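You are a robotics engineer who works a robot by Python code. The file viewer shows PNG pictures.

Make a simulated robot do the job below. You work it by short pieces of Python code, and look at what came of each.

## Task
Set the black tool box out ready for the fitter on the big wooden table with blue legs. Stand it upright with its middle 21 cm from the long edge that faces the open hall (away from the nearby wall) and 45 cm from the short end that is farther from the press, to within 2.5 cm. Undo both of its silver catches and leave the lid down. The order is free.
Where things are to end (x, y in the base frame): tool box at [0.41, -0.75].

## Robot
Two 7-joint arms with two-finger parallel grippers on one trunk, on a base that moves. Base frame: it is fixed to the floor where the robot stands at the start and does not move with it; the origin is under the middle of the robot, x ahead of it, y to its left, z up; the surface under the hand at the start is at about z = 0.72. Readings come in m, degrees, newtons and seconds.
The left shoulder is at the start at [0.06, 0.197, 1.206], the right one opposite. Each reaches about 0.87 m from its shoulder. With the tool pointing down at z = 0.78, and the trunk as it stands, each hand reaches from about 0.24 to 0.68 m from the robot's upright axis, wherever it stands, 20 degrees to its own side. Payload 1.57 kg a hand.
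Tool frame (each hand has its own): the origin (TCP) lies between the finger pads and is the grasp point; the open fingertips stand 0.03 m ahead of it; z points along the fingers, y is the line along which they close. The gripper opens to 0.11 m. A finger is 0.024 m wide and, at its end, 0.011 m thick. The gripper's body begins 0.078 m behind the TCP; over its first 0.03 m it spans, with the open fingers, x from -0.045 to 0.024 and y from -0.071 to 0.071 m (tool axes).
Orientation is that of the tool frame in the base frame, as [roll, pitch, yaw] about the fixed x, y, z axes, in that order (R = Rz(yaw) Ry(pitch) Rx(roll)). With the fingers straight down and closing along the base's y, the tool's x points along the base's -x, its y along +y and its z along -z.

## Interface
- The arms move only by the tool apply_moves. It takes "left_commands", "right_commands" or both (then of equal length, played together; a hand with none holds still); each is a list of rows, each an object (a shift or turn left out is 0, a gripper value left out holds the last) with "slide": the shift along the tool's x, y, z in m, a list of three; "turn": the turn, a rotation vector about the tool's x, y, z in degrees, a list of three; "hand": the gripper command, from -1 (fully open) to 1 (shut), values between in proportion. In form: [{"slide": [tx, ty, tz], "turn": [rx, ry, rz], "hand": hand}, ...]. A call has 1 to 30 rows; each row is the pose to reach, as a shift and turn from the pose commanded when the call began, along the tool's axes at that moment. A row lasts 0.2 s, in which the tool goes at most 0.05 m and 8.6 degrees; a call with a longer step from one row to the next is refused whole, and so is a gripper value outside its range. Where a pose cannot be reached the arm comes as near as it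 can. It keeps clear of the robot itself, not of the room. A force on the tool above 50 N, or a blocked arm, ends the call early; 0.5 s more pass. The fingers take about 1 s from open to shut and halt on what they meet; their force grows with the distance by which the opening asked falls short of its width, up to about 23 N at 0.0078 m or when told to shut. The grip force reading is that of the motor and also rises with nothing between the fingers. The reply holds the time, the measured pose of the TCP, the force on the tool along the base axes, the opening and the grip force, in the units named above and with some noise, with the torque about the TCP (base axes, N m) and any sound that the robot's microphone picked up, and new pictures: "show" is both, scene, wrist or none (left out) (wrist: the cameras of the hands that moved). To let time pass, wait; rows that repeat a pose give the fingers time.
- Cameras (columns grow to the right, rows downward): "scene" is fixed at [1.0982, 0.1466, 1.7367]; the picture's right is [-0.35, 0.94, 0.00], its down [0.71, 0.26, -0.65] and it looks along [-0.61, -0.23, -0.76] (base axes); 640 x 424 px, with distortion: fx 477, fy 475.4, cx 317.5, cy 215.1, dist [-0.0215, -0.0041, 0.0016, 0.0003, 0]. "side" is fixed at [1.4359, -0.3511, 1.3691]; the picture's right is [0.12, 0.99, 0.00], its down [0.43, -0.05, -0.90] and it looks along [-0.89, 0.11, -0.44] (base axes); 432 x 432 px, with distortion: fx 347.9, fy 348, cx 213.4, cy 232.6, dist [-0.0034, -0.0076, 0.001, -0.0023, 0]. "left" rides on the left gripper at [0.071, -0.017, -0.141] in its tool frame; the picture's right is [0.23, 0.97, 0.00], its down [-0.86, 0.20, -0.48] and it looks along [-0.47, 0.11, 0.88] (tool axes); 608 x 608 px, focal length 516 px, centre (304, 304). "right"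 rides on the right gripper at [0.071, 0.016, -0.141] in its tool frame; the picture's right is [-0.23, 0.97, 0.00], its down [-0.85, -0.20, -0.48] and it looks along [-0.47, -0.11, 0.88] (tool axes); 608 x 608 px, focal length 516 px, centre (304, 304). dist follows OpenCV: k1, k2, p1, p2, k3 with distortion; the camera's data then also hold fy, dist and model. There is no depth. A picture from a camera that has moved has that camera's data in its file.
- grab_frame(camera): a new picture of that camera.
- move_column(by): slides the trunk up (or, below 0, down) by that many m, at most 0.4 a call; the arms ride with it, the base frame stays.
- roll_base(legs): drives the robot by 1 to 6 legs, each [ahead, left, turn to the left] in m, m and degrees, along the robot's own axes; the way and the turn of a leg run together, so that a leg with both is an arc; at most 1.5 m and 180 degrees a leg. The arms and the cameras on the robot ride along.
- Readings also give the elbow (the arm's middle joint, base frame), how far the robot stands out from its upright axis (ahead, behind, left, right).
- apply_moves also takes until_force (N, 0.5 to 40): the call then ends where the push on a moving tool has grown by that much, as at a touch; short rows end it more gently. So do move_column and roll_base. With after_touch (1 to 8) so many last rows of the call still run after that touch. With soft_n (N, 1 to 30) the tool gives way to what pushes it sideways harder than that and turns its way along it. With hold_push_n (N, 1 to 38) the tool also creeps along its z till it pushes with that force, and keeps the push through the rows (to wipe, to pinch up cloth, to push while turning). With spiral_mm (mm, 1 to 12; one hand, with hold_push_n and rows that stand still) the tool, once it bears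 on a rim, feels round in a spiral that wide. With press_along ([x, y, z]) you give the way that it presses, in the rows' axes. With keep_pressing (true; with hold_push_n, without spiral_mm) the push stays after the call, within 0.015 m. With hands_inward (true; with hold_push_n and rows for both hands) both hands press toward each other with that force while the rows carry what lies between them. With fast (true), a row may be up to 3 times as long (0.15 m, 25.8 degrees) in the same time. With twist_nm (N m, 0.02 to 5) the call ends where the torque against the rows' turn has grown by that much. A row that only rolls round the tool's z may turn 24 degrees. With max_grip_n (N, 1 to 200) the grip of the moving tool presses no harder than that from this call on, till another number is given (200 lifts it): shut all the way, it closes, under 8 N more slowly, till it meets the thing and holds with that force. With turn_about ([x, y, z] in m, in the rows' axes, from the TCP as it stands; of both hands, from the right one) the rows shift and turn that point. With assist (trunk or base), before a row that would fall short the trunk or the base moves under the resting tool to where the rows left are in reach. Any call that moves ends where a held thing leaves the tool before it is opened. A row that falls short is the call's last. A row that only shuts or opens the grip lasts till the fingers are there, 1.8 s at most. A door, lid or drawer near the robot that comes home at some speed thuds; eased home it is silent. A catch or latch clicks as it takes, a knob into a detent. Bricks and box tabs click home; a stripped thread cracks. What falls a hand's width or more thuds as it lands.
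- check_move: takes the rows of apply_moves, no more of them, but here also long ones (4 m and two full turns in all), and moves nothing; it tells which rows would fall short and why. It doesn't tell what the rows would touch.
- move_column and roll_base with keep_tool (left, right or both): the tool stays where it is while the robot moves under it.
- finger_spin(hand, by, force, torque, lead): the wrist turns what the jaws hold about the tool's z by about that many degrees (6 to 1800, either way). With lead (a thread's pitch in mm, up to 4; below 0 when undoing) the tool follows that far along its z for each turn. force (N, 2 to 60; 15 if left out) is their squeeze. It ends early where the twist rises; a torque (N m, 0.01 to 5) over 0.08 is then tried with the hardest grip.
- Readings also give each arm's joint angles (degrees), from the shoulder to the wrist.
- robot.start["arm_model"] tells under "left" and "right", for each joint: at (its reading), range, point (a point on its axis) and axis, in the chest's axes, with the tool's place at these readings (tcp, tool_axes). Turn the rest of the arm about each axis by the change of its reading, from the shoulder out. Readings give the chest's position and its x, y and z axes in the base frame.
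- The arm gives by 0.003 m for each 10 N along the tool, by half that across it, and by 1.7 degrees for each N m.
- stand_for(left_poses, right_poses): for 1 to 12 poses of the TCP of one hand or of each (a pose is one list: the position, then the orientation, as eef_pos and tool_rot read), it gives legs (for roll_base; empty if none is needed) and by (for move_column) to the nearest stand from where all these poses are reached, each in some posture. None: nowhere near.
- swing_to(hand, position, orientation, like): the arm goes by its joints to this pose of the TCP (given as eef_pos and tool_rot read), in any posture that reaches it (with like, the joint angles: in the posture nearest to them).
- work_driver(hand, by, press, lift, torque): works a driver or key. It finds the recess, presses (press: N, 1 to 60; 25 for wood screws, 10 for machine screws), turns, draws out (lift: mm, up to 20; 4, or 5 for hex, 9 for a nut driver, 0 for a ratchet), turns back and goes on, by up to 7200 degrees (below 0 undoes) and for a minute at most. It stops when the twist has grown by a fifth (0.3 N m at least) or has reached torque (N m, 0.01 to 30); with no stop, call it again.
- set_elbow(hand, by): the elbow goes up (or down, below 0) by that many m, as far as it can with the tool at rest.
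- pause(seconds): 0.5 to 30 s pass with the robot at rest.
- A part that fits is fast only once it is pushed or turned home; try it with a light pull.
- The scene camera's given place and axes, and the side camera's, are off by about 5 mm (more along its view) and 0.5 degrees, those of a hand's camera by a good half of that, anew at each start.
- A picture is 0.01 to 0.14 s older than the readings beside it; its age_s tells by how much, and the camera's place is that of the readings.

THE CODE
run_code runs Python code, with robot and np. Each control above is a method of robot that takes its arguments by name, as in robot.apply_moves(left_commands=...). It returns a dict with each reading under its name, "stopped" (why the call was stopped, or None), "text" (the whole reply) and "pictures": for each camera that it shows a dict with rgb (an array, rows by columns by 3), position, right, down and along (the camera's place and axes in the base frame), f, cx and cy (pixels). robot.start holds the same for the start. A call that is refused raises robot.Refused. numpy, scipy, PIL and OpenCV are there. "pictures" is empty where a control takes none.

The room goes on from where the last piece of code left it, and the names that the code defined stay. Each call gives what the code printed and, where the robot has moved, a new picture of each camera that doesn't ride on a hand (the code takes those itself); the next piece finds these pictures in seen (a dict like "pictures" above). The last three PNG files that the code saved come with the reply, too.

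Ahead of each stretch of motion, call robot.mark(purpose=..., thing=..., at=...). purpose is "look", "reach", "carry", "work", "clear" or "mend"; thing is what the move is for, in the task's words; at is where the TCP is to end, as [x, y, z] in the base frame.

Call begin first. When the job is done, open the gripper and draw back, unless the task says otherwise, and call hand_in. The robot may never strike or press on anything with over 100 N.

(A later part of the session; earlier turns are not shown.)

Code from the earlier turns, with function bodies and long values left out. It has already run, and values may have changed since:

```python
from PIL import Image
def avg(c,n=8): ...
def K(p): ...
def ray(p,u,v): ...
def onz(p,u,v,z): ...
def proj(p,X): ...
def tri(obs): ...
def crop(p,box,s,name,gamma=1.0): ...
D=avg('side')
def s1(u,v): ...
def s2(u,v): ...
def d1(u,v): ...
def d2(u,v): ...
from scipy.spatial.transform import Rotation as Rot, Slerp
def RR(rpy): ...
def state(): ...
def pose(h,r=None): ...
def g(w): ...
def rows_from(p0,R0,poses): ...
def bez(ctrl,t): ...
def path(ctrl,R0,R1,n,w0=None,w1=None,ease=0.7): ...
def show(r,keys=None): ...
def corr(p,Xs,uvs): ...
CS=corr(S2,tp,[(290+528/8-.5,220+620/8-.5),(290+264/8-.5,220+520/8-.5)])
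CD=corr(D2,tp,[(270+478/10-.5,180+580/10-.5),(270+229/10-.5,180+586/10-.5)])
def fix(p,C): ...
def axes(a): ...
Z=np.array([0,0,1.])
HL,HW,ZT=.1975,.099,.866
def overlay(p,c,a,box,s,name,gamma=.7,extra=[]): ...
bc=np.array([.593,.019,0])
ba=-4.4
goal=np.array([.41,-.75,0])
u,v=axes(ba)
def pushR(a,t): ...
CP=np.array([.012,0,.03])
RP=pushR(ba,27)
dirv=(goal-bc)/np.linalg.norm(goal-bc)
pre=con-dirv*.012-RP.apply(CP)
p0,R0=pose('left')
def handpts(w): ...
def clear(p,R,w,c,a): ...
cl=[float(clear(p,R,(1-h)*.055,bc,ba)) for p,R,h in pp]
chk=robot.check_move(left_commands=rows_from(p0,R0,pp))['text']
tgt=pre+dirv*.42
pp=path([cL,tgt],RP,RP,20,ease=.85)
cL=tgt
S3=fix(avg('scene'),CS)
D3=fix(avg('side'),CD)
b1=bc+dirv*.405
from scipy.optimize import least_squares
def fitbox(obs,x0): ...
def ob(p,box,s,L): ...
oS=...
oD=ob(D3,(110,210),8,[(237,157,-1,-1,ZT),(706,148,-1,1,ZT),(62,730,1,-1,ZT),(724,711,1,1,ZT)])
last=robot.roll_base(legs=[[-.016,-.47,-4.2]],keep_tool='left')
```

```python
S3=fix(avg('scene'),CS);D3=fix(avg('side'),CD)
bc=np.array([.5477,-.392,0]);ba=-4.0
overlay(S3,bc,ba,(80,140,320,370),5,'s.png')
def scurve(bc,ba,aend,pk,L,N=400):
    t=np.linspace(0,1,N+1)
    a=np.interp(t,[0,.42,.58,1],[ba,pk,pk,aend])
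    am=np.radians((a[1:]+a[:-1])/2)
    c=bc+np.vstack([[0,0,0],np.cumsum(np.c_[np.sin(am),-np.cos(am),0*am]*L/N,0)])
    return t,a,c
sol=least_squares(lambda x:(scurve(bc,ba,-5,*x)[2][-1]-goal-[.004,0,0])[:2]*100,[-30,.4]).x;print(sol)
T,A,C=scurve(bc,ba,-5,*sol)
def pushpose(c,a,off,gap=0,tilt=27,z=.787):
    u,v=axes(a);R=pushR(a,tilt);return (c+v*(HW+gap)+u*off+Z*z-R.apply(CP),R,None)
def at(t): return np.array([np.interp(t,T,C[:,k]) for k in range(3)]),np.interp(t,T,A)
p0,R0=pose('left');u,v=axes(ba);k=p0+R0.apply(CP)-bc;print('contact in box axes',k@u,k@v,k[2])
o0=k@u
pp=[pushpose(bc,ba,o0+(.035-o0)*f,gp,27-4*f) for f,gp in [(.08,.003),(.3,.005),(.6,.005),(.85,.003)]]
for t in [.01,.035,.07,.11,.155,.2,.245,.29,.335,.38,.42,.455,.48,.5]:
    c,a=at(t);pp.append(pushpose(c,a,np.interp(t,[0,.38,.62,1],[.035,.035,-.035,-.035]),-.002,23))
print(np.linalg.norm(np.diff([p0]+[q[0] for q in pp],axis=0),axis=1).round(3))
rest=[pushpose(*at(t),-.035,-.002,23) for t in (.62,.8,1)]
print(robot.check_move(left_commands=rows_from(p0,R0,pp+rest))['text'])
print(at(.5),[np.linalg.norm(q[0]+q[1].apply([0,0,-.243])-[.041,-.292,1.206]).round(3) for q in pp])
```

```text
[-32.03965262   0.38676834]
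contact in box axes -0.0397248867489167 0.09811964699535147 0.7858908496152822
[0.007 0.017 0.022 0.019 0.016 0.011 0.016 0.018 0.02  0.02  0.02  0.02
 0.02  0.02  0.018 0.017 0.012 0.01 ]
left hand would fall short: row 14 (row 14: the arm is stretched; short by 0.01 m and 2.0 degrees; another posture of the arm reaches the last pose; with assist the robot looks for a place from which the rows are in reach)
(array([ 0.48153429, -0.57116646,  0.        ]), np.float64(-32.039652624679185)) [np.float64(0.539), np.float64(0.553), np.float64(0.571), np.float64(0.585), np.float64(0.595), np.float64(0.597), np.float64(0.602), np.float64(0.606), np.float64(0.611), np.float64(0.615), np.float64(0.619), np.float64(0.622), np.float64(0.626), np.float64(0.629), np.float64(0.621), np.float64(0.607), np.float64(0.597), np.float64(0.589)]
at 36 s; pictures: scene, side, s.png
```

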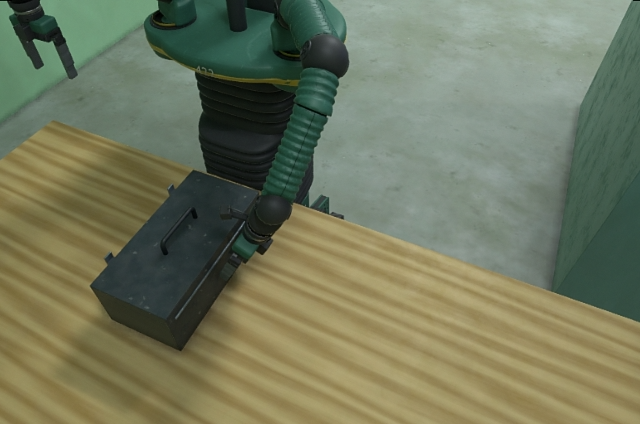

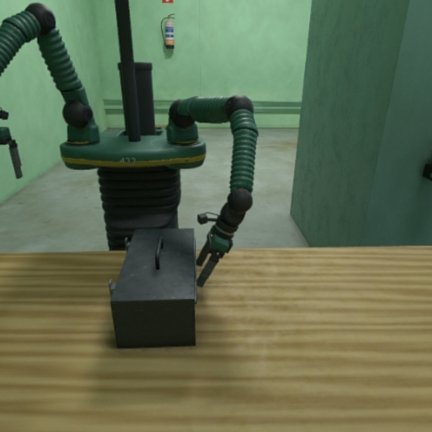

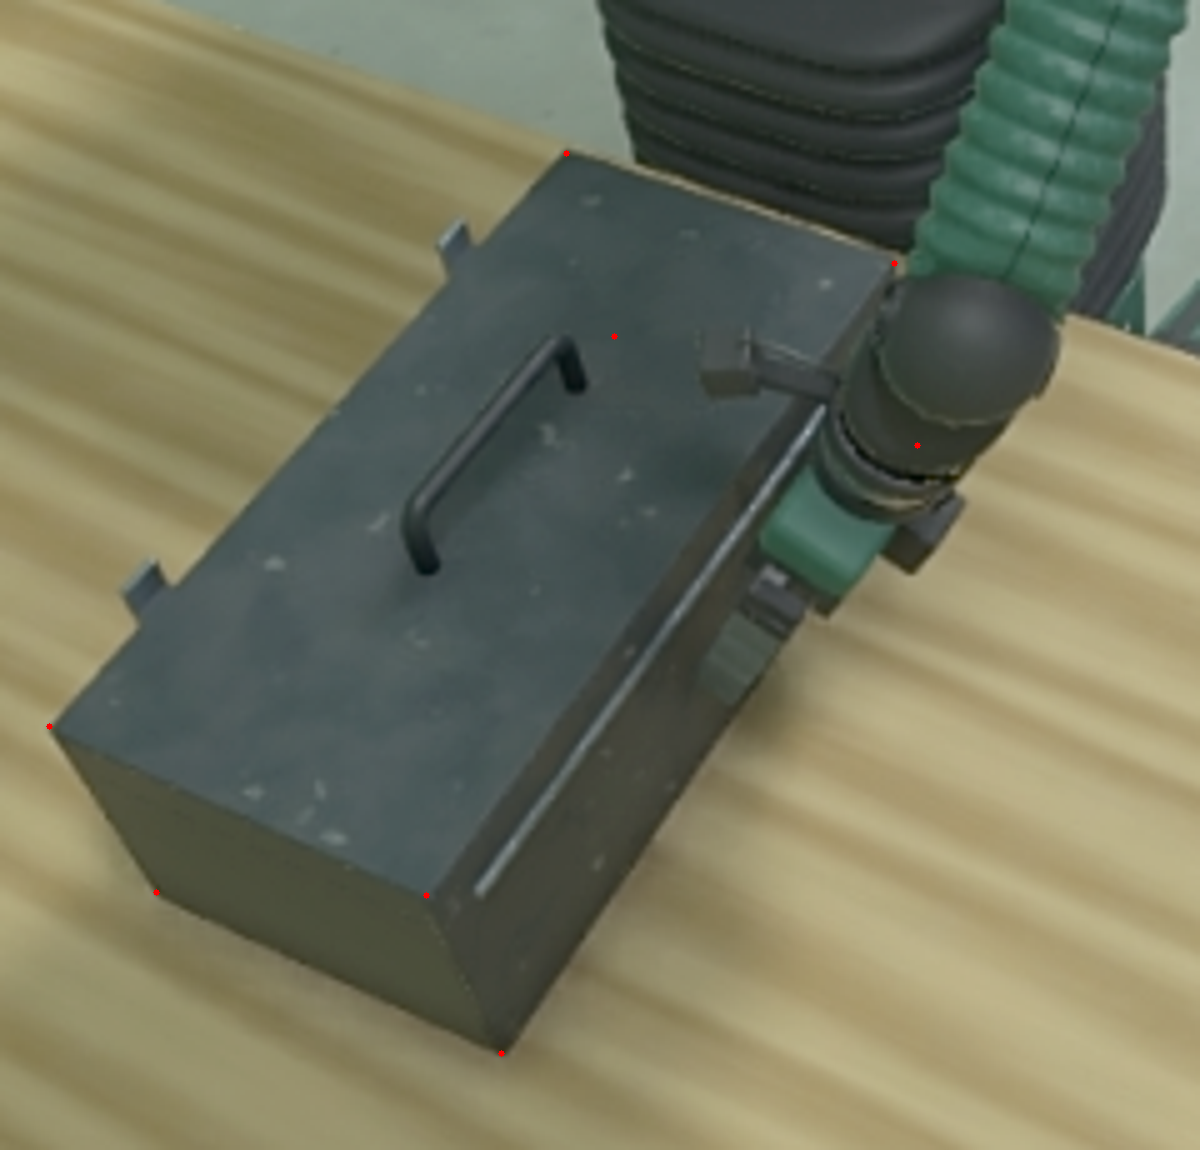

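```python
def pushpose(c,a,off,gap=0,tilt=27,lean=0,z=.787):
    u,v=axes(a);R=Rot.from_rotvec(-v*np.radians(lean))*pushR(a,tilt);return (c+v*(HW+gap)+u*off+Z*z-R.apply(CP),R,None)
pp=[pushpose(bc,ba,o0+(.035-o0)*f,gp,27-2*f,12*f) for f,gp in [(.08,.003),(.3,.005),(.6,.005),(.85,.003)]]
for t in [.01,.035,.07,.11,.155,.2,.245,.29,.335,.38,.42,.455,.48,.5]:
    c,a=at(t);pp.append(pushpose(c,a,np.interp(t,[0,.38,.62,1],[.035,.035,-.035,-.035]),-.001,25,12))
chk=robot.check_move(left_commands=rows_from(p0,R0,pp))['text'];print(chk)
if 'every row' in chk:
    robot.mark(purpose='work',thing='black tool box, push and steer it toward its place',at=pp[-1][0].tolist())
    last=robot.apply_moves(left_commands=rows_from(p0,R0,pp));show(last)
    print(pp[-1][0],pp[-1][1].as_euler('xyz',degrees=True))
    S3=fix(avg('scene'),CS);D3=fix(avg('side'),CD)
    overlay(S3,*at(.5),(30,120,270,330),5,'s.png');overlay(D3,*at(.5),(10,210,190,350),7,'d.png')
```

```text
every row is in reach
time: 39.6
left_eef_pos: [0.5423, -0.4623, 0.8106]
left_tool_rot: [-166.5, -24.1, -126.9]
left_ft_force: [3.2, 4.7, 0.5]
left_torque: [0.07, -0.05, 0.22]
left_grip_width: 0.1076
left_grasp_force: 0.9
left_joint angles: [19.1, 80.5, 36.6, 70.9, -15.2, 38.5, 62.7]
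left_elbow: [0.3473, -0.2328, 1.2315]
right_eef_pos: [0.2897, -0.8893, 1.0764]
right_tool_rot: [-180.0, -0.1, 175.7]
right_ft_force: [0.1, -0.5, -0.1]
right_torque: [0.01, -0.01, 0.0]
right_grip_width: 0.11
right_grasp_force: 0.1
right_joint angles: [30.6, 10.5, -1.7, 122.0, 0.5, 47.4, -32.7]
right_elbow: [0.0837, -0.7369, 1.5028]
left joints allow a turn about the tool's z of: [260.0, -150.0]
trunk travel left (down, up): [-0.701, 0.289]
robot x, y, heading: [-0.0351, -0.4871, -4.5]
stands out: [0.643, 0.297, 0.356, 0.451]
chest position: [-0.0327, -0.484, 1.2041]
chest axes: [[0.9971, -0.0758, -0.0027], [0.0758, 0.9971, -0.0007], [0.0028, 0.0005, 1.0]]
[ 0.54212145 -0.46568766  0.80863449] [-166.8009594   -24.41752993 -127.5772183 ]
at 40 s; pictures: scene, side, s.png, d.png
```

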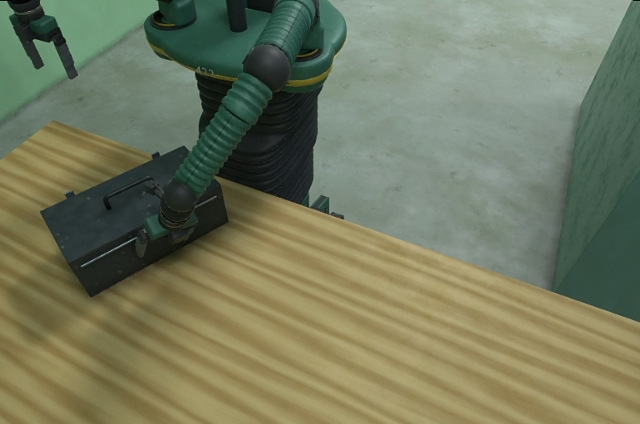

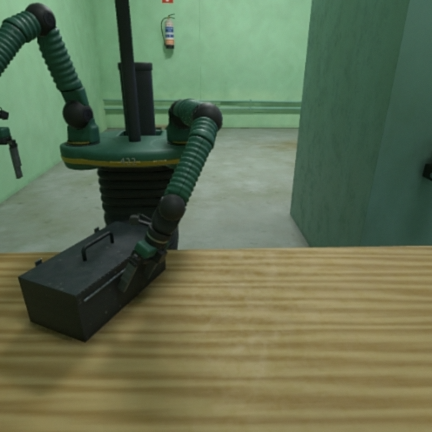

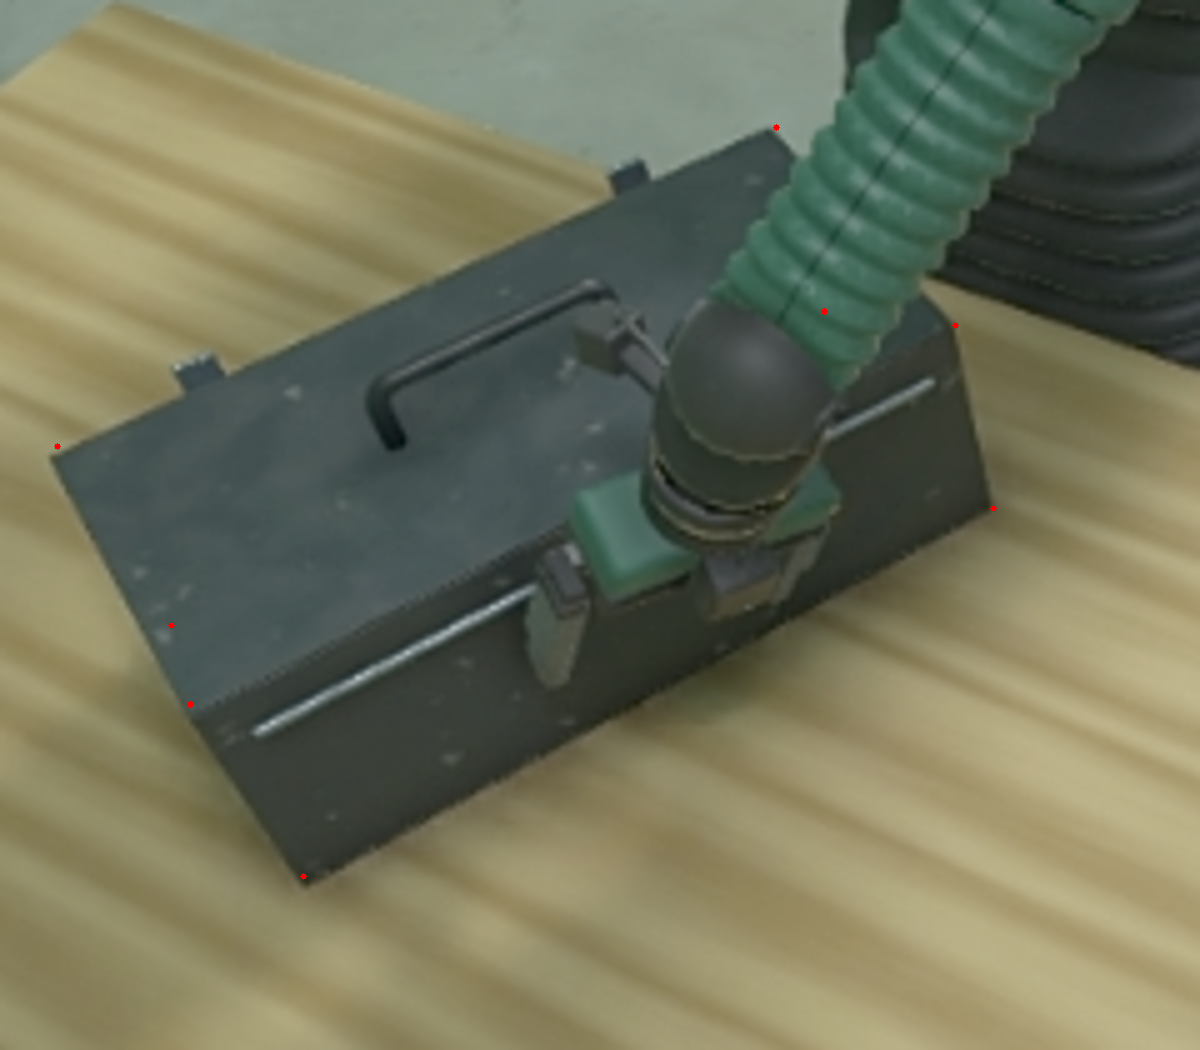

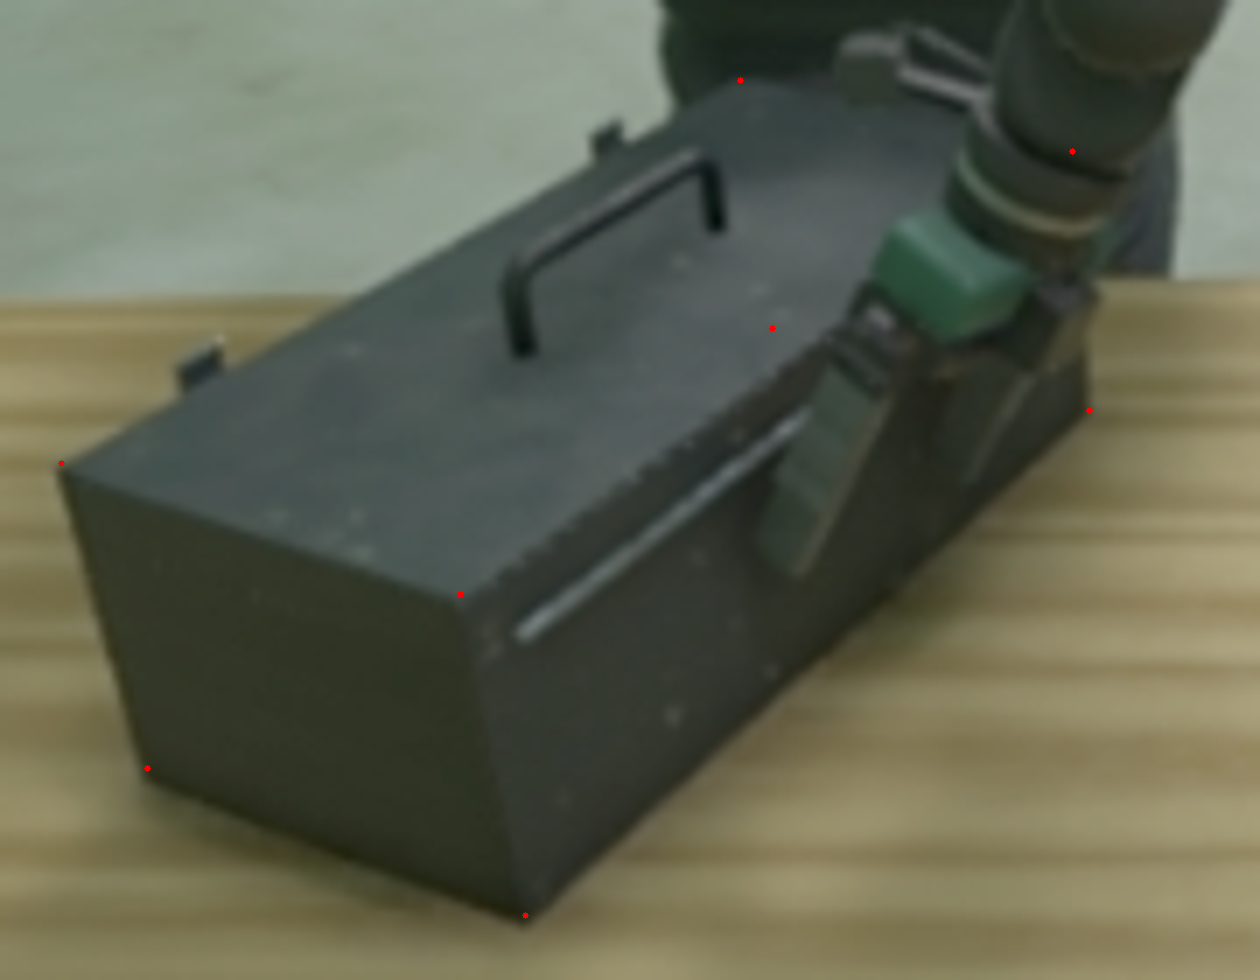

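```python
cL,cRL=pp[-1][0],pp[-1][1]
pp=[]
for t in [.515,.545,.58,.62,.66,.705,.75,.795,.84,.88,.92,.95,.975,.992,1.0]:
    c,a=at(t);pp.append(pushpose(c,a+.7*(t-.5)*2,np.interp(t,[0,.38,.62,1],[.035,.035,-.035,-.035]),-.002,25,12*(1-t)*2))
chk=robot.check_move(left_commands=rows_from(cL,cRL,pp))['text'];print(chk)
if 'every row' in chk:
    robot.mark(purpose='work',thing='black tool box, push it to its place',at=pp[-1][0].tolist())
    last=robot.apply_moves(left_commands=rows_from(cL,cRL,pp));show(last)
    cL,cRL=pp[-1][0],pp[-1][1]
    S3=fix(avg('scene'),CS);D3=fix(avg('side'),CD)
    overlay(S3,goal,-4.5,(0,100,210,300),5,'s.png');overlay(D3,goal,-4.5,(0,210,150,330),7,'d.png')
    R1=avg('right',4);overlay(R1,goal,-4.5,(0,0,608,608),2,'r.png')
```

```text
every row is in reach
time: 43.0
left_eef_pos: [0.3892, -0.6237, 0.8089]
left_tool_rot: [-179.8, -24.6, -94.8]
left_ft_force: [0.7, 8.0, -0.3]
left_torque: [0.18, -0.03, -0.05]
left_grip_width: 0.1076
left_grasp_force: 0.0
left_joint angles: [-8.6, 67.1, 24.7, 98.7, 5.9, 8.5, 100.9]
left_elbow: [0.3297, -0.3754, 1.2963]
right_eef_pos: [0.2895, -0.8898, 1.0763]
right_tool_rot: [-180.0, -0.1, 175.7]
right_ft_force: [-0.1, -1.0, 0.6]
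right_torque: [0.0, 0.04, 0.02]
right_grip_width: 0.11
right_grasp_force: 0.0
right_joint angles: [30.6, 10.6, -1.7, 121.9, 0.5, 47.4, -32.6]
right_elbow: [0.0837, -0.7369, 1.5028]
left joints allow a turn about the tool's z of: [340.0, -120.0]
trunk travel left (down, up): [-0.701, 0.289]
robot x, y, heading: [-0.0351, -0.4871, -4.5]
stands out: [0.503, 0.298, 0.289, 0.451]
chest position: [-0.0318, -0.4834, 1.2055]
chest axes: [[0.9971, -0.0757, -0.0021], [0.0757, 0.9971, -0.0002], [0.0022, 0.0, 1.0]]
at 43 s; pictures: scene, side, s.png, d.png, r.png
```

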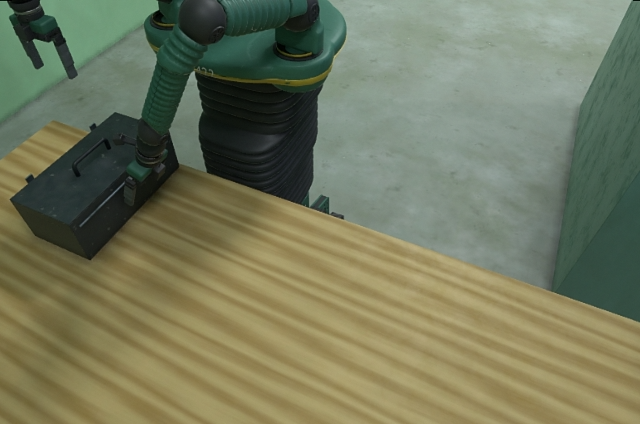

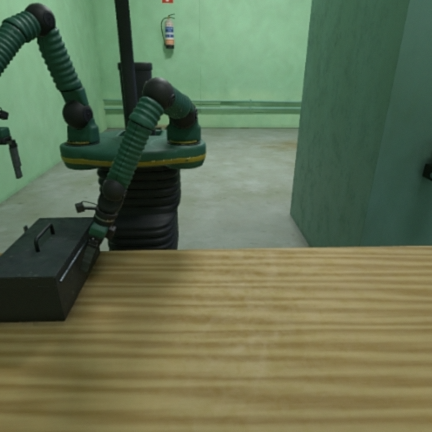

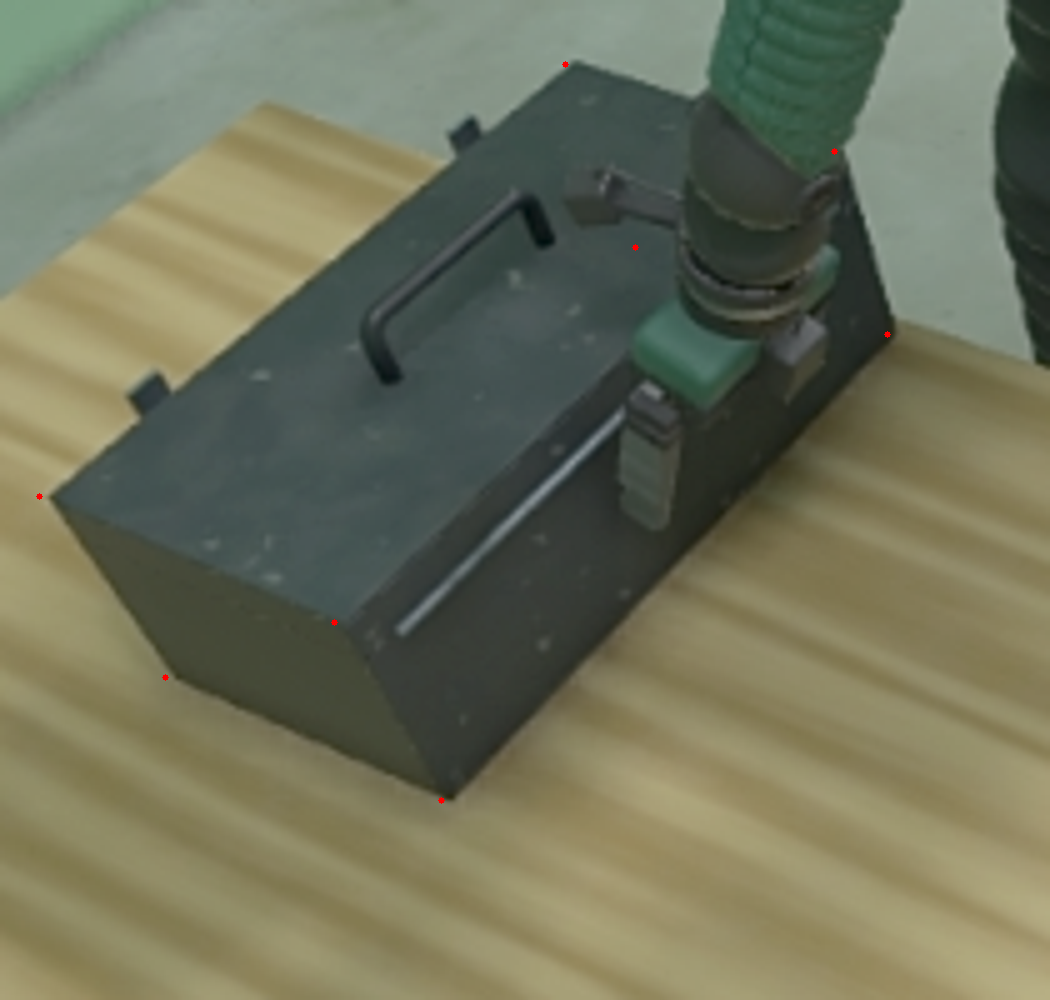

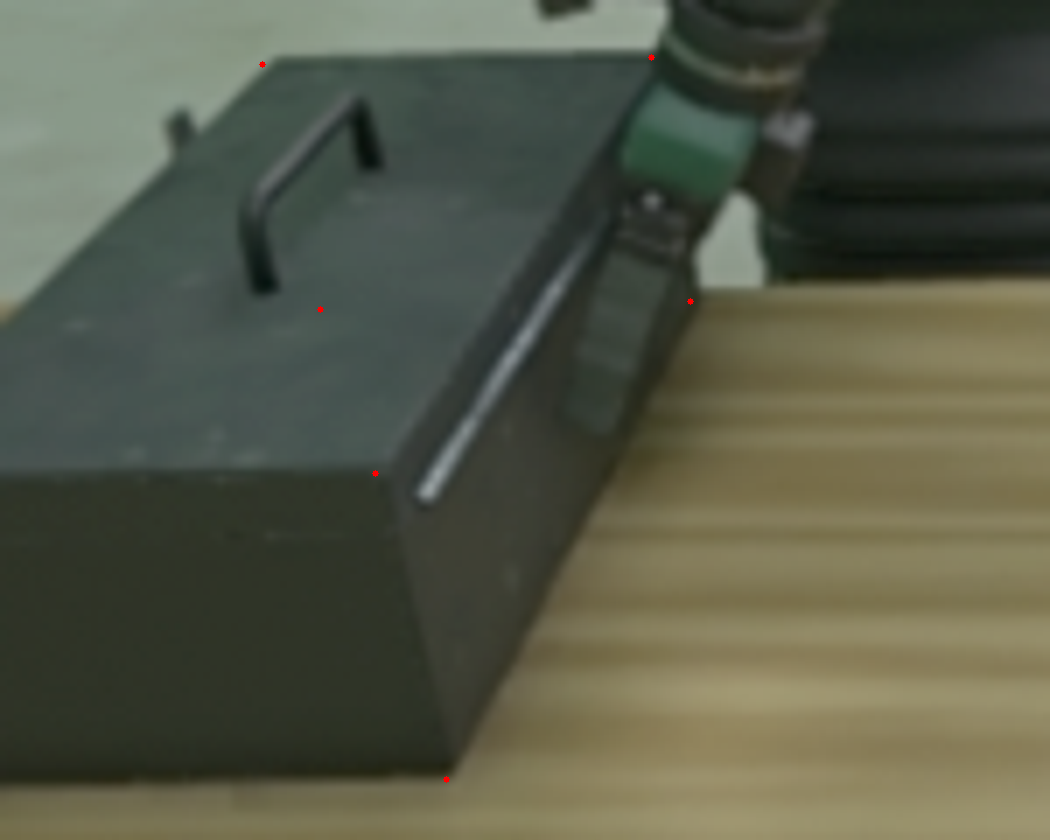

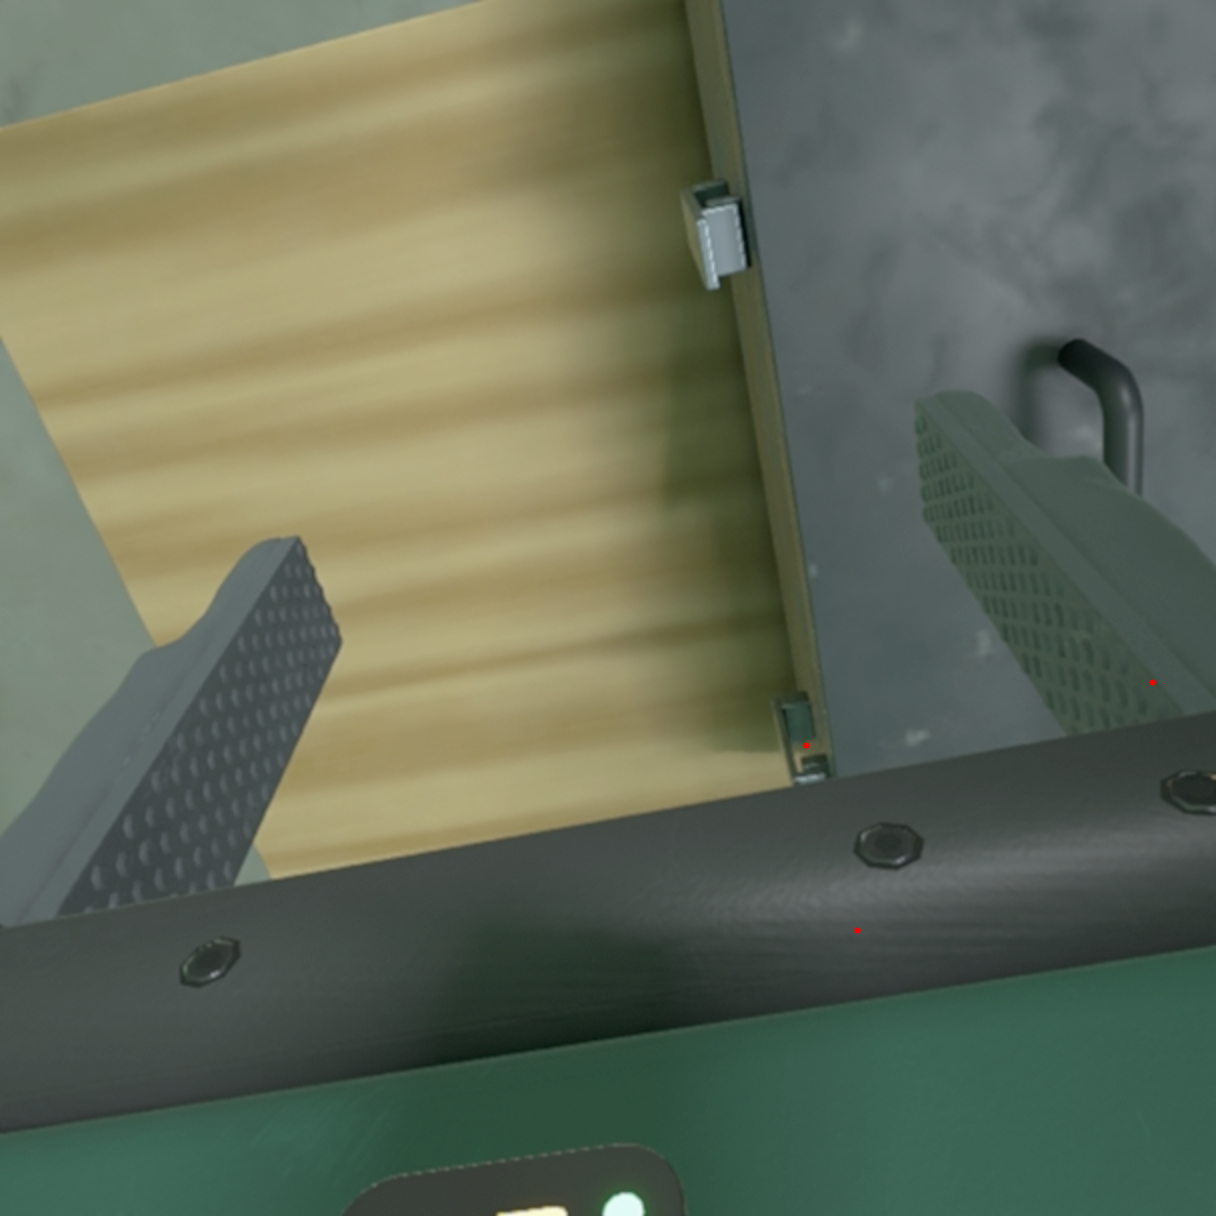

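```python
oS=ob(S3,(0,100),5,[(574,60,-1,-1,ZT),(48,496,1,-1,ZT),(345,623,1,1,ZT),(451,800,1,1,.72),(175,678,1,-1,.72),(897,329,-1,1,.72)])
oD=ob(D3,(0,210),7,[(274,58,-1,-1,ZT),(388,470,1,1,ZT),(454,776,1,1,.72)])
print(fitbox(oS,[.4,-.7,-4]),fitbox(oD,[.4,-.7,-4]))
p,R=pose('right');w=.11
cs=[p+R.apply([.012*sx,w/2*sy,.03]) for sx,sy in [(1,1),(1,-1),(-1,1),(-1,-1)]]
print(2*(proj(R1,cs)+.5))
u,v=axes(-4.4)
def B(X,c=goal): d=np.array(X)-c;return np.array([d@u,d@v,d[2]]).round(4)
print('edges',[B(onz(R1,a/2-.5,b/2-.5,.72)) for a,b in [(0,129),(490,0),(0,337),(270,875)]])
print('lid',[B(onz(R1,a/2-.5,b/2-.5,ZT)) for a,b in [(721,0),(835,775)]],'bottom',[B(onz(R1,a/2-.5,b/2-.5,.72)) for a,b in [(684,0),(795,680)]])
print('foot',B(onz(R1,1075/2,353/2,ZT)),'tab',B(onz(R1,700/2,222/2,.872)),B(onz(R1,713/2,287/2,.872)))
crop(R1,(320,75,400,160),12,'r.png',.7);crop(R1,(370,335,435,400),12,'r2.png',.7)
```

```text
(array([ 0.4071, -0.7464, -4.4115]), np.float64(1.05)) (array([ 0.4067, -0.7463, -4.7537]), np.float64(0.43))
[[901.79192317 382.28844355]
 [290.99669206 518.18493589]
 [914.51824403 509.83567177]
 [337.41481443 630.33010977]]
edges [array([-0.2113, -0.3982,  0.72  ]), array([-0.2097, -0.1752,  0.72  ]), array([-0.1286, -0.4436,  0.72  ]), array([ 0.2216, -0.4465,  0.72  ])]
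lid [array([-0.186, -0.096,  0.866]), array([ 0.1049, -0.0986,  0.866 ])] bottom [array([-0.1915, -0.0966,  0.72  ]), array([ 0.1509, -0.0991,  0.72  ])]
foot [-0.0556  0.004   0.866 ] tab [-0.1272 -0.1134  0.872 ] [-0.1065 -0.113   0.872 ]
at 43 s; pictures: r.png, r2.png
```

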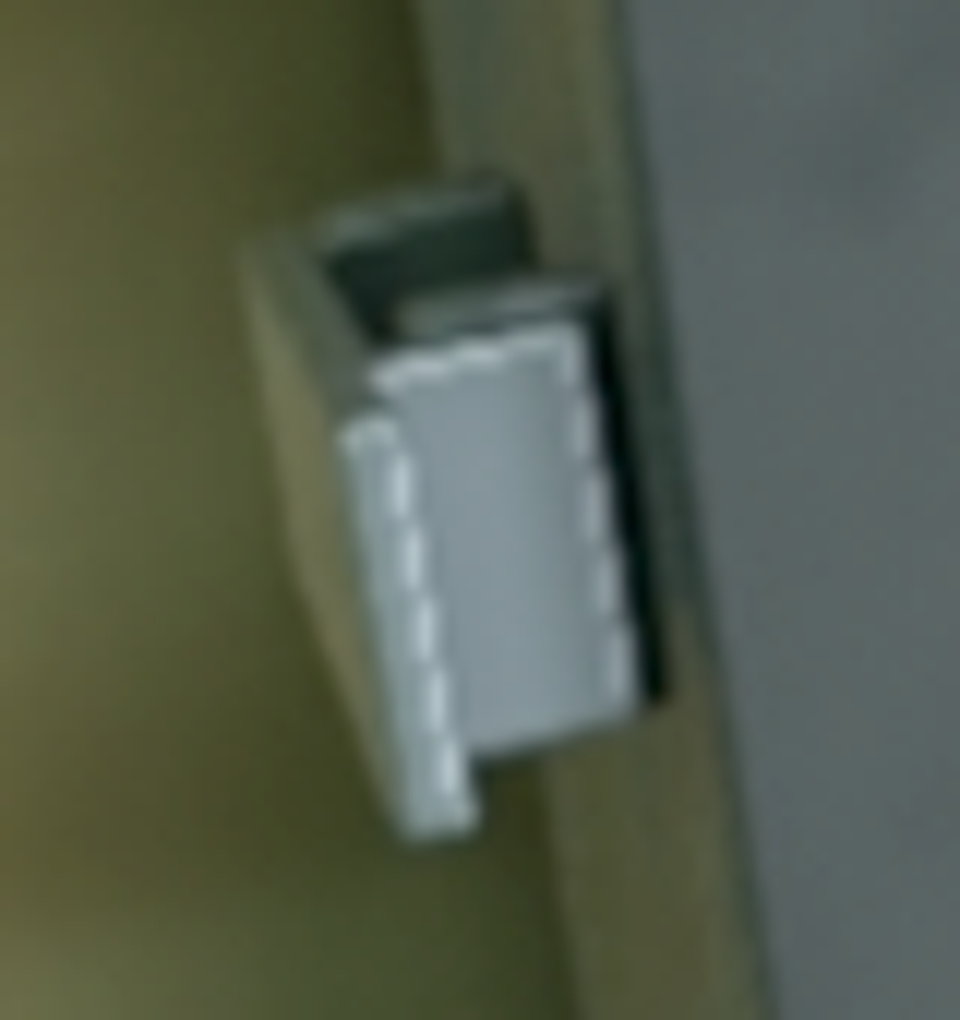

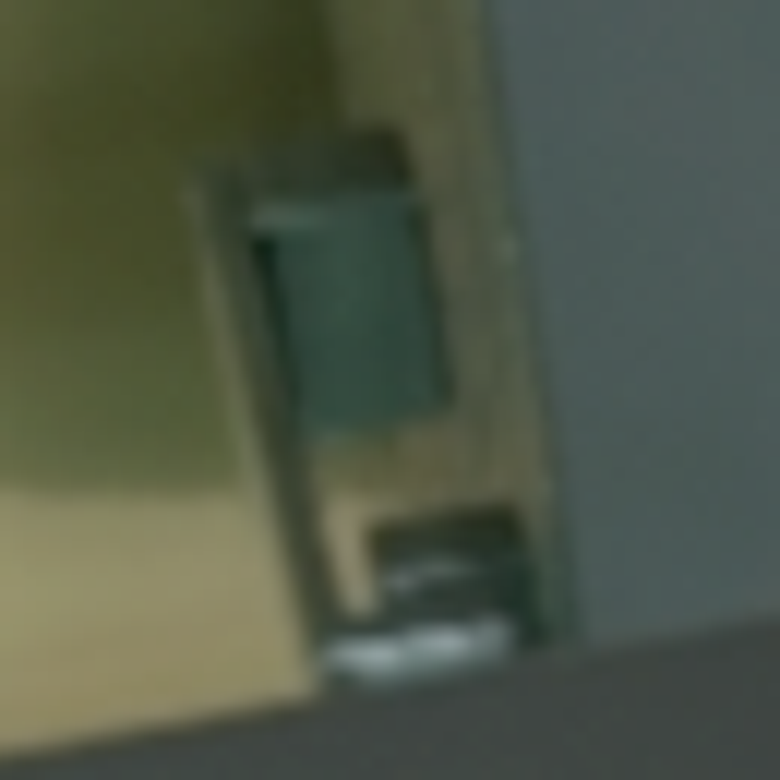

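```python
bc=np.array([.407,-.7463,0]);ba=-4.7;u,v=axes(ba)
def onu(p,a,b,uu,c=None,ang=None):
    c=bc if c is None else c;U,V=axes(ba if ang is None else ang)
    o,d=ray(p,a,b);X=o+d*(uu-(o-c)@U)/(d@U)-c;return np.array([X@U,X@V,X[2]]).round(4)
CR=corr(R1,cs,[(a/2-.5,b/2-.5) for a,b in [(917,402),(299,536),(923,518),(342,641)]]);print(CR.as_rotvec(degrees=True))
R1f=fix(R1,CR)
print('tab',[B(onz(R1f,320+a/12-.5,75+b/12-.5,.872),bc) for a,b in [(340,425),(400,415),(403,843),(478,830)]])
print('lid',[B(onz(R1f,a/2-.5,b/2-.5,ZT),bc) for a,b in [(721,0),(835,775)]])
for n,a,b in [('brk top',330,205),('brk bot',330,138),('lever bot',205,165),('keeper bot',440,512),('keeper top',440,570),('hook top',420,645)]:
    print(n,onu(R1f,370+a/12-.5,335+b/12-.5,.106))
c0=np.array([.597,.0188,0]);Df=fix(D,CD)
for n,a,b in [('tab top',320,700),('hook top',345,772),('keeper top',355,805),('brk top',332,985),('lever bot',285,1020)]:
    print(n,onu(Df,*d2(a,b)[1:],.129,c0,-4.7))
print('lid corner',onu(Df,*d1(352,692)[1:],.1975,c0,-4.7))
```

```text
[-0.1960907   0.80128092 -0.17248953]
tab [array([-0.1291, -0.1205,  0.872 ]), array([-0.1289, -0.1173,  0.872 ]), array([-0.1072, -0.1211,  0.872 ]), array([-0.107 , -0.1171,  0.872 ])]
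lid [array([-0.1869, -0.102 ,  0.866 ]), array([ 0.1008, -0.1043,  0.866 ])]
brk top [ 0.106  -0.1121  0.8012]
brk bot [ 0.106  -0.1106  0.7918]
lever bot [ 0.106  -0.1209  0.7923]
keeper bot [ 0.106  -0.1103  0.8432]
keeper top [ 0.106  -0.1114  0.85  ]
hook top [ 0.106  -0.1142  0.8581]
tab top [ 0.129  -0.1157  0.8688]
hook top [ 0.129  -0.1089  0.8502]
keeper top [ 0.129  -0.106   0.8416]
brk top [ 0.129  -0.1073  0.7936]
lever bot [ 0.129  -0.1171  0.7843]
lid corner [ 0.1975 -0.099   0.8626]
at 43 s; pictures: none, as the robot has not moved
```

```python
RC=RR([180,0,180+ba]);W=.032
def tipto(uu,vv,z,R,w): return bc+u*uu+v*vv+Z*z-R.apply([0,w/2,.03])
p0,R0=pose('right')
tgt=tipto(-.118,-.113,.882,RC,.03)
robot.mark(purpose='reach',thing='near silver catch',at=tipto(-.118,-.113,.861,RC,.03).tolist())
pp=path([p0,tgt+Z*.06,tgt],R0,RC,10,.11,W,ease=.8)
last=robot.apply_moves(right_commands=rows_from(p0,R0,pp));show(last);cR=tgt;print(tgt)
R2=avg('right',4);crop(R2,(0,0,608,608),1.5,'r.png',.7);crop(R2,(230,140,430,340),6,'r2.png',.7)
S4=fix(avg('scene'),CS);D4=fix(avg('side'),CD)
crop(S4,(60,85,120,145),10,'a.png',.6);crop(D4,(0,195,50,245),12,'b.png',.6)
im=Image.new('RGB',(1200,600));im.paste(Image.open('a.png'),(0,0));im.paste(Image.open('b.png'),(600,0))
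import os;os.remove('a.png');os.remove('b.png');im.save('f.png')
```

```text
time: 46.1
left_eef_pos: [0.3891, -0.6237, 0.8089]
left_tool_rot: [-179.8, -24.6, -94.8]
left_ft_force: [0.4, 7.3, -0.7]
left_torque: [0.18, -0.02, -0.03]
left_grip_width: 0.1076
left_grasp_force: 0.1
left_joint angles: [-8.6, 67.1, 24.7, 98.8, 6.0, 8.5, 100.9]
left_elbow: [0.3297, -0.3754, 1.2963]
right_eef_pos: [0.2777, -0.8645, 0.9145]
right_tool_rot: [180.0, 0.0, 175.3]
right_ft_force: [-0.3, -0.4, -0.3]
right_torque: [0.02, -0.01, 0.02]
right_grip_width: 0.0325
right_grasp_force: 0.0
right_joint angles: [29.1, 33.4, -0.6, 130.6, 1.4, 16.0, -30.5]
right_elbow: [0.1786, -0.7937, 1.4431]
right joints allow a turn about the tool's z of: [260.0, -200.0]
trunk travel left (down, up): [-0.701, 0.289]
robot x, y, heading: [-0.0351, -0.4871, -4.5]
stands out: [0.503, 0.298, 0.289, 0.411]
chest position: [-0.0316, -0.4834, 1.2055]
chest axes: [[0.9971, -0.0757, -0.0023], [0.0757, 0.9971, -0.0002], [0.0023, 0.0, 1.0]]
[ 0.27890866 -0.86420084  0.912     ]
at 46 s; pictures: scene, side, r.png, r2.png, f.png
```

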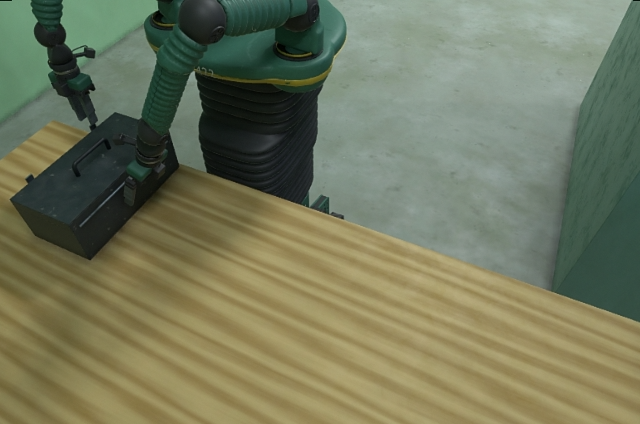

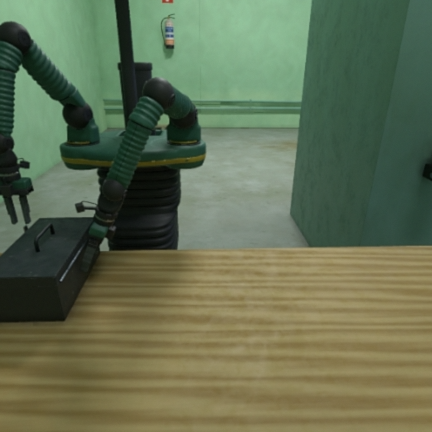

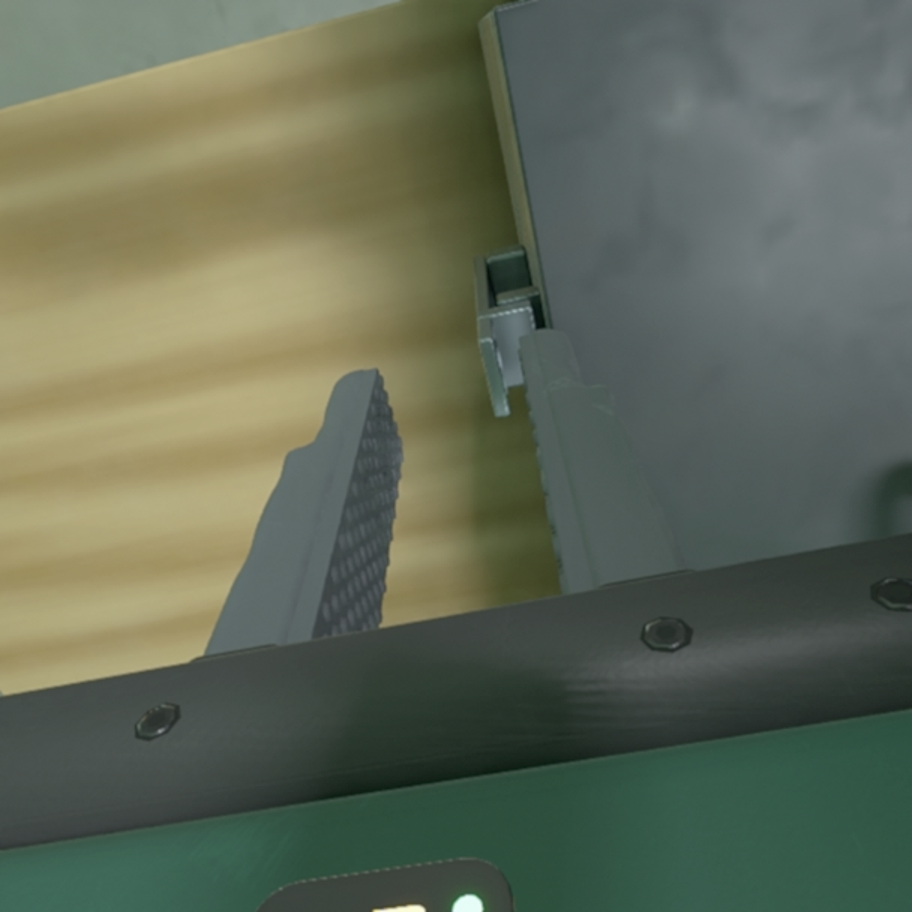

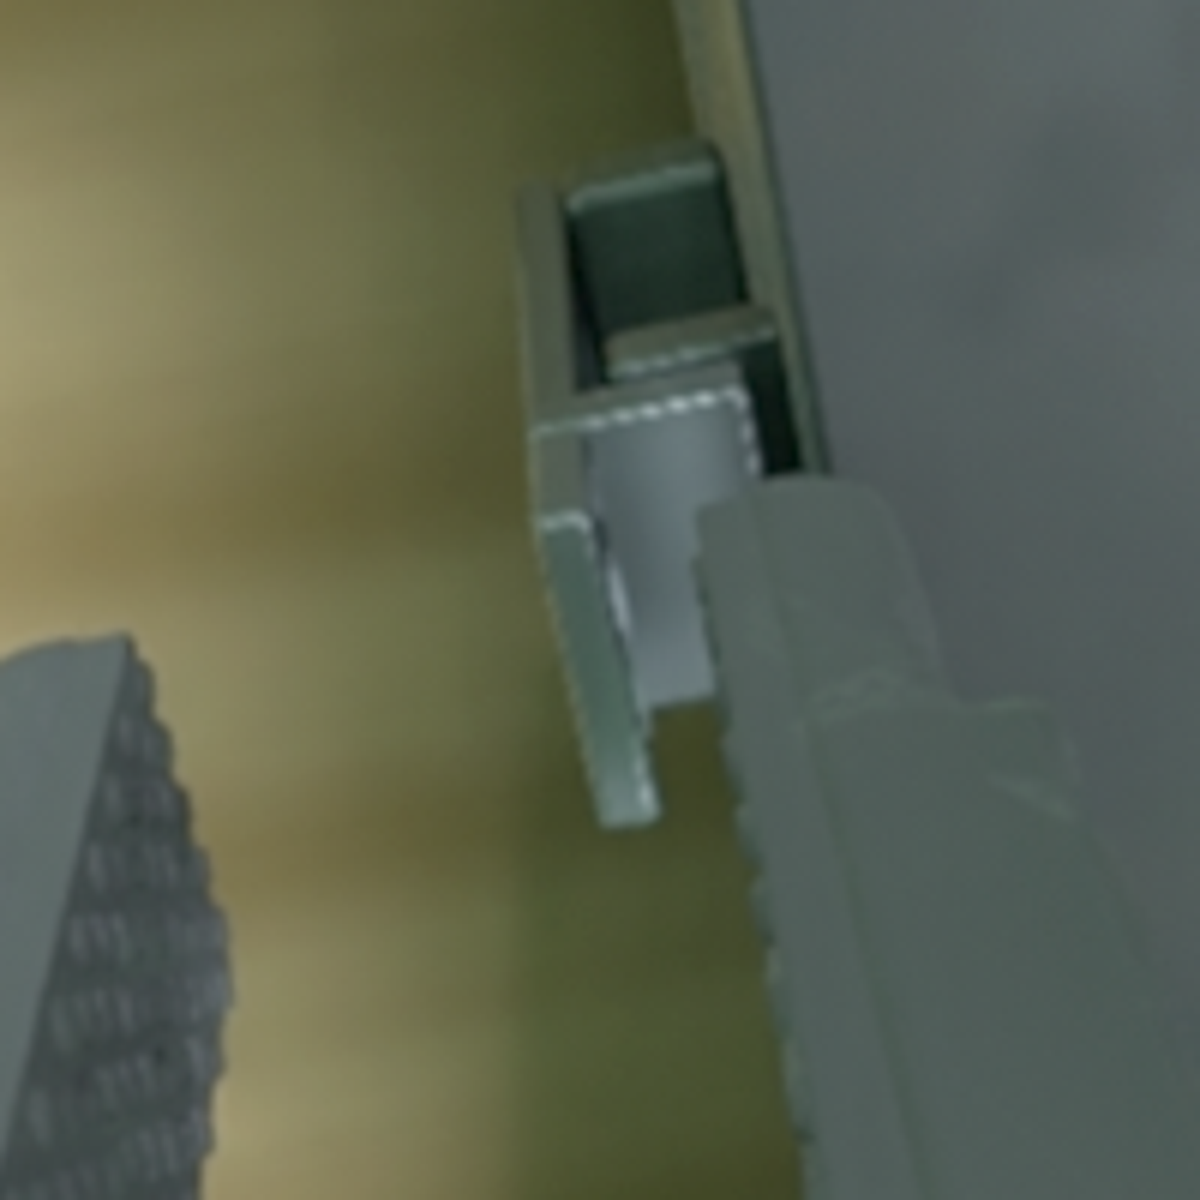

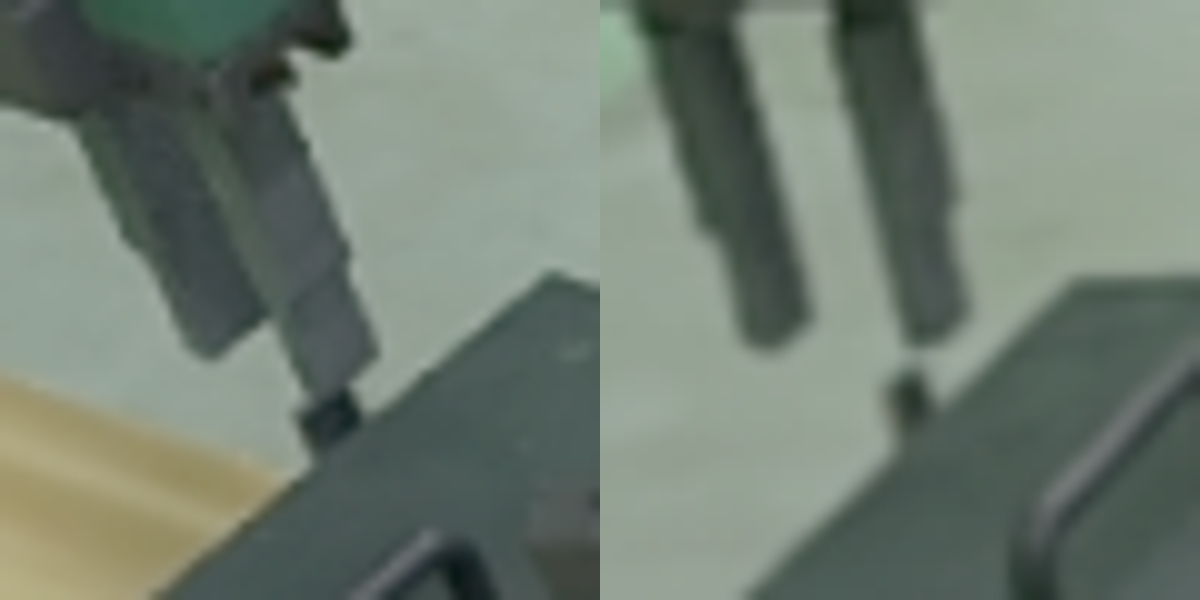

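```python
def r2(a,b): return (230+a/6-.5,140+b/6-.5)
def r1(a,b): return (320+a/12-.5,75+b/12-.5)
for nm,(Pa,Pb) in {'raw':(R1,R2),'fixed':(R1f,fix(R2,CR))}.items():
    print(nm)
    for n,a,b in [('tab near in',(400,412),(590,510)),('tab far in',(480,830),(662,822)),('tab far out',(403,845),(600,830)),('hook near in',(580,323),(746,388)),('keeper',(608,285),(775,325)),('brk',(518,183),(718,160))]:
        X,e=tri([(Pa,*r1(*a)),(Pb,*r2(*b))]);print(n,B(X,bc),e)
    print('tab in',B(onz(Pb,*r2(590,510),.871),bc),B(onz(Pb,*r2(662,822),.871),bc),'lid',B(onz(Pb,*r2(825,465),.865),bc),'pad',B(onz(Pb,*r2(697,505),.8845),bc),B(onz(Pb,*r2(130,635),.8845),bc),'back',B(onz(Pb,*r2(890,500),.887),bc))
p,R=pose('right');print(B(p+R.apply([.012,.01625,.03]),bc))
print('side: tab',onu(D4,(905-600)/12-.5,195+385/12-.5,-.107),'tip',onu(D4,(912-600)/12-.5,195+347/12-.5,-.107))
print('scene: tab',onu(S4,60+300/10-.5,85+415/10-.5,-.107),'tip',onu(S4,60+312/10-.5,85+400/10-.5,-.107))
```

```text
raw
tab near in [-0.1247 -0.1161  0.8743] [0.0005, 0.0005]
tab far in [-0.1026 -0.1158  0.8731] [0.0007, 0.0007]
tab far out [-0.1025 -0.1199  0.8723] [0.0006, 0.0006]
hook near in [-0.1245 -0.1049  0.8573] [0.0006, 0.0006]
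keeper [-0.1243 -0.1019  0.8444] [0.0006, 0.0006]
brk [-0.1252 -0.1024  0.8009] [0.0005, 0.0005]
tab in [-0.1238 -0.1166  0.871 ] [-0.1018 -0.1164  0.871 ] lid [-0.1212 -0.1017  0.865 ] pad [-0.1275 -0.1101  0.8845] [-0.1272 -0.144   0.8845] back [-0.1263 -0.0995  0.887 ]
fixed
tab near in [-0.1301 -0.1175  0.8808] [0.0003, 0.0003]
tab far in [-0.1083 -0.1173  0.8783] [0.0, 0.0]
tab far out [-0.1081 -0.1213  0.8773] [0.0001, 0.0001]
hook near in [-0.1304 -0.1067  0.8657] [0.0001, 0.0001]
keeper [-0.1303 -0.1039  0.8538] [0.0001, 0.0001]
brk [-0.132  -0.1048  0.8126] [0.0002, 0.0002]
tab in [-0.1266 -0.1176  0.871 ] [-0.1049 -0.1175  0.871 ] lid [-0.1241 -0.1028  0.865 ] pad [-0.1302 -0.1111  0.8845] [-0.1299 -0.1448  0.8845] back [-0.1289 -0.1005  0.887 ]
[-0.1312 -0.1121  0.8845]
side: tab [-0.107  -0.1068  0.8744] tip [-0.107  -0.1023  0.8861]
scene: tab [-0.107  -0.1104  0.8742] tip [-0.107  -0.1022  0.8823]
at 46 s; pictures: none, as the robot has not moved
```

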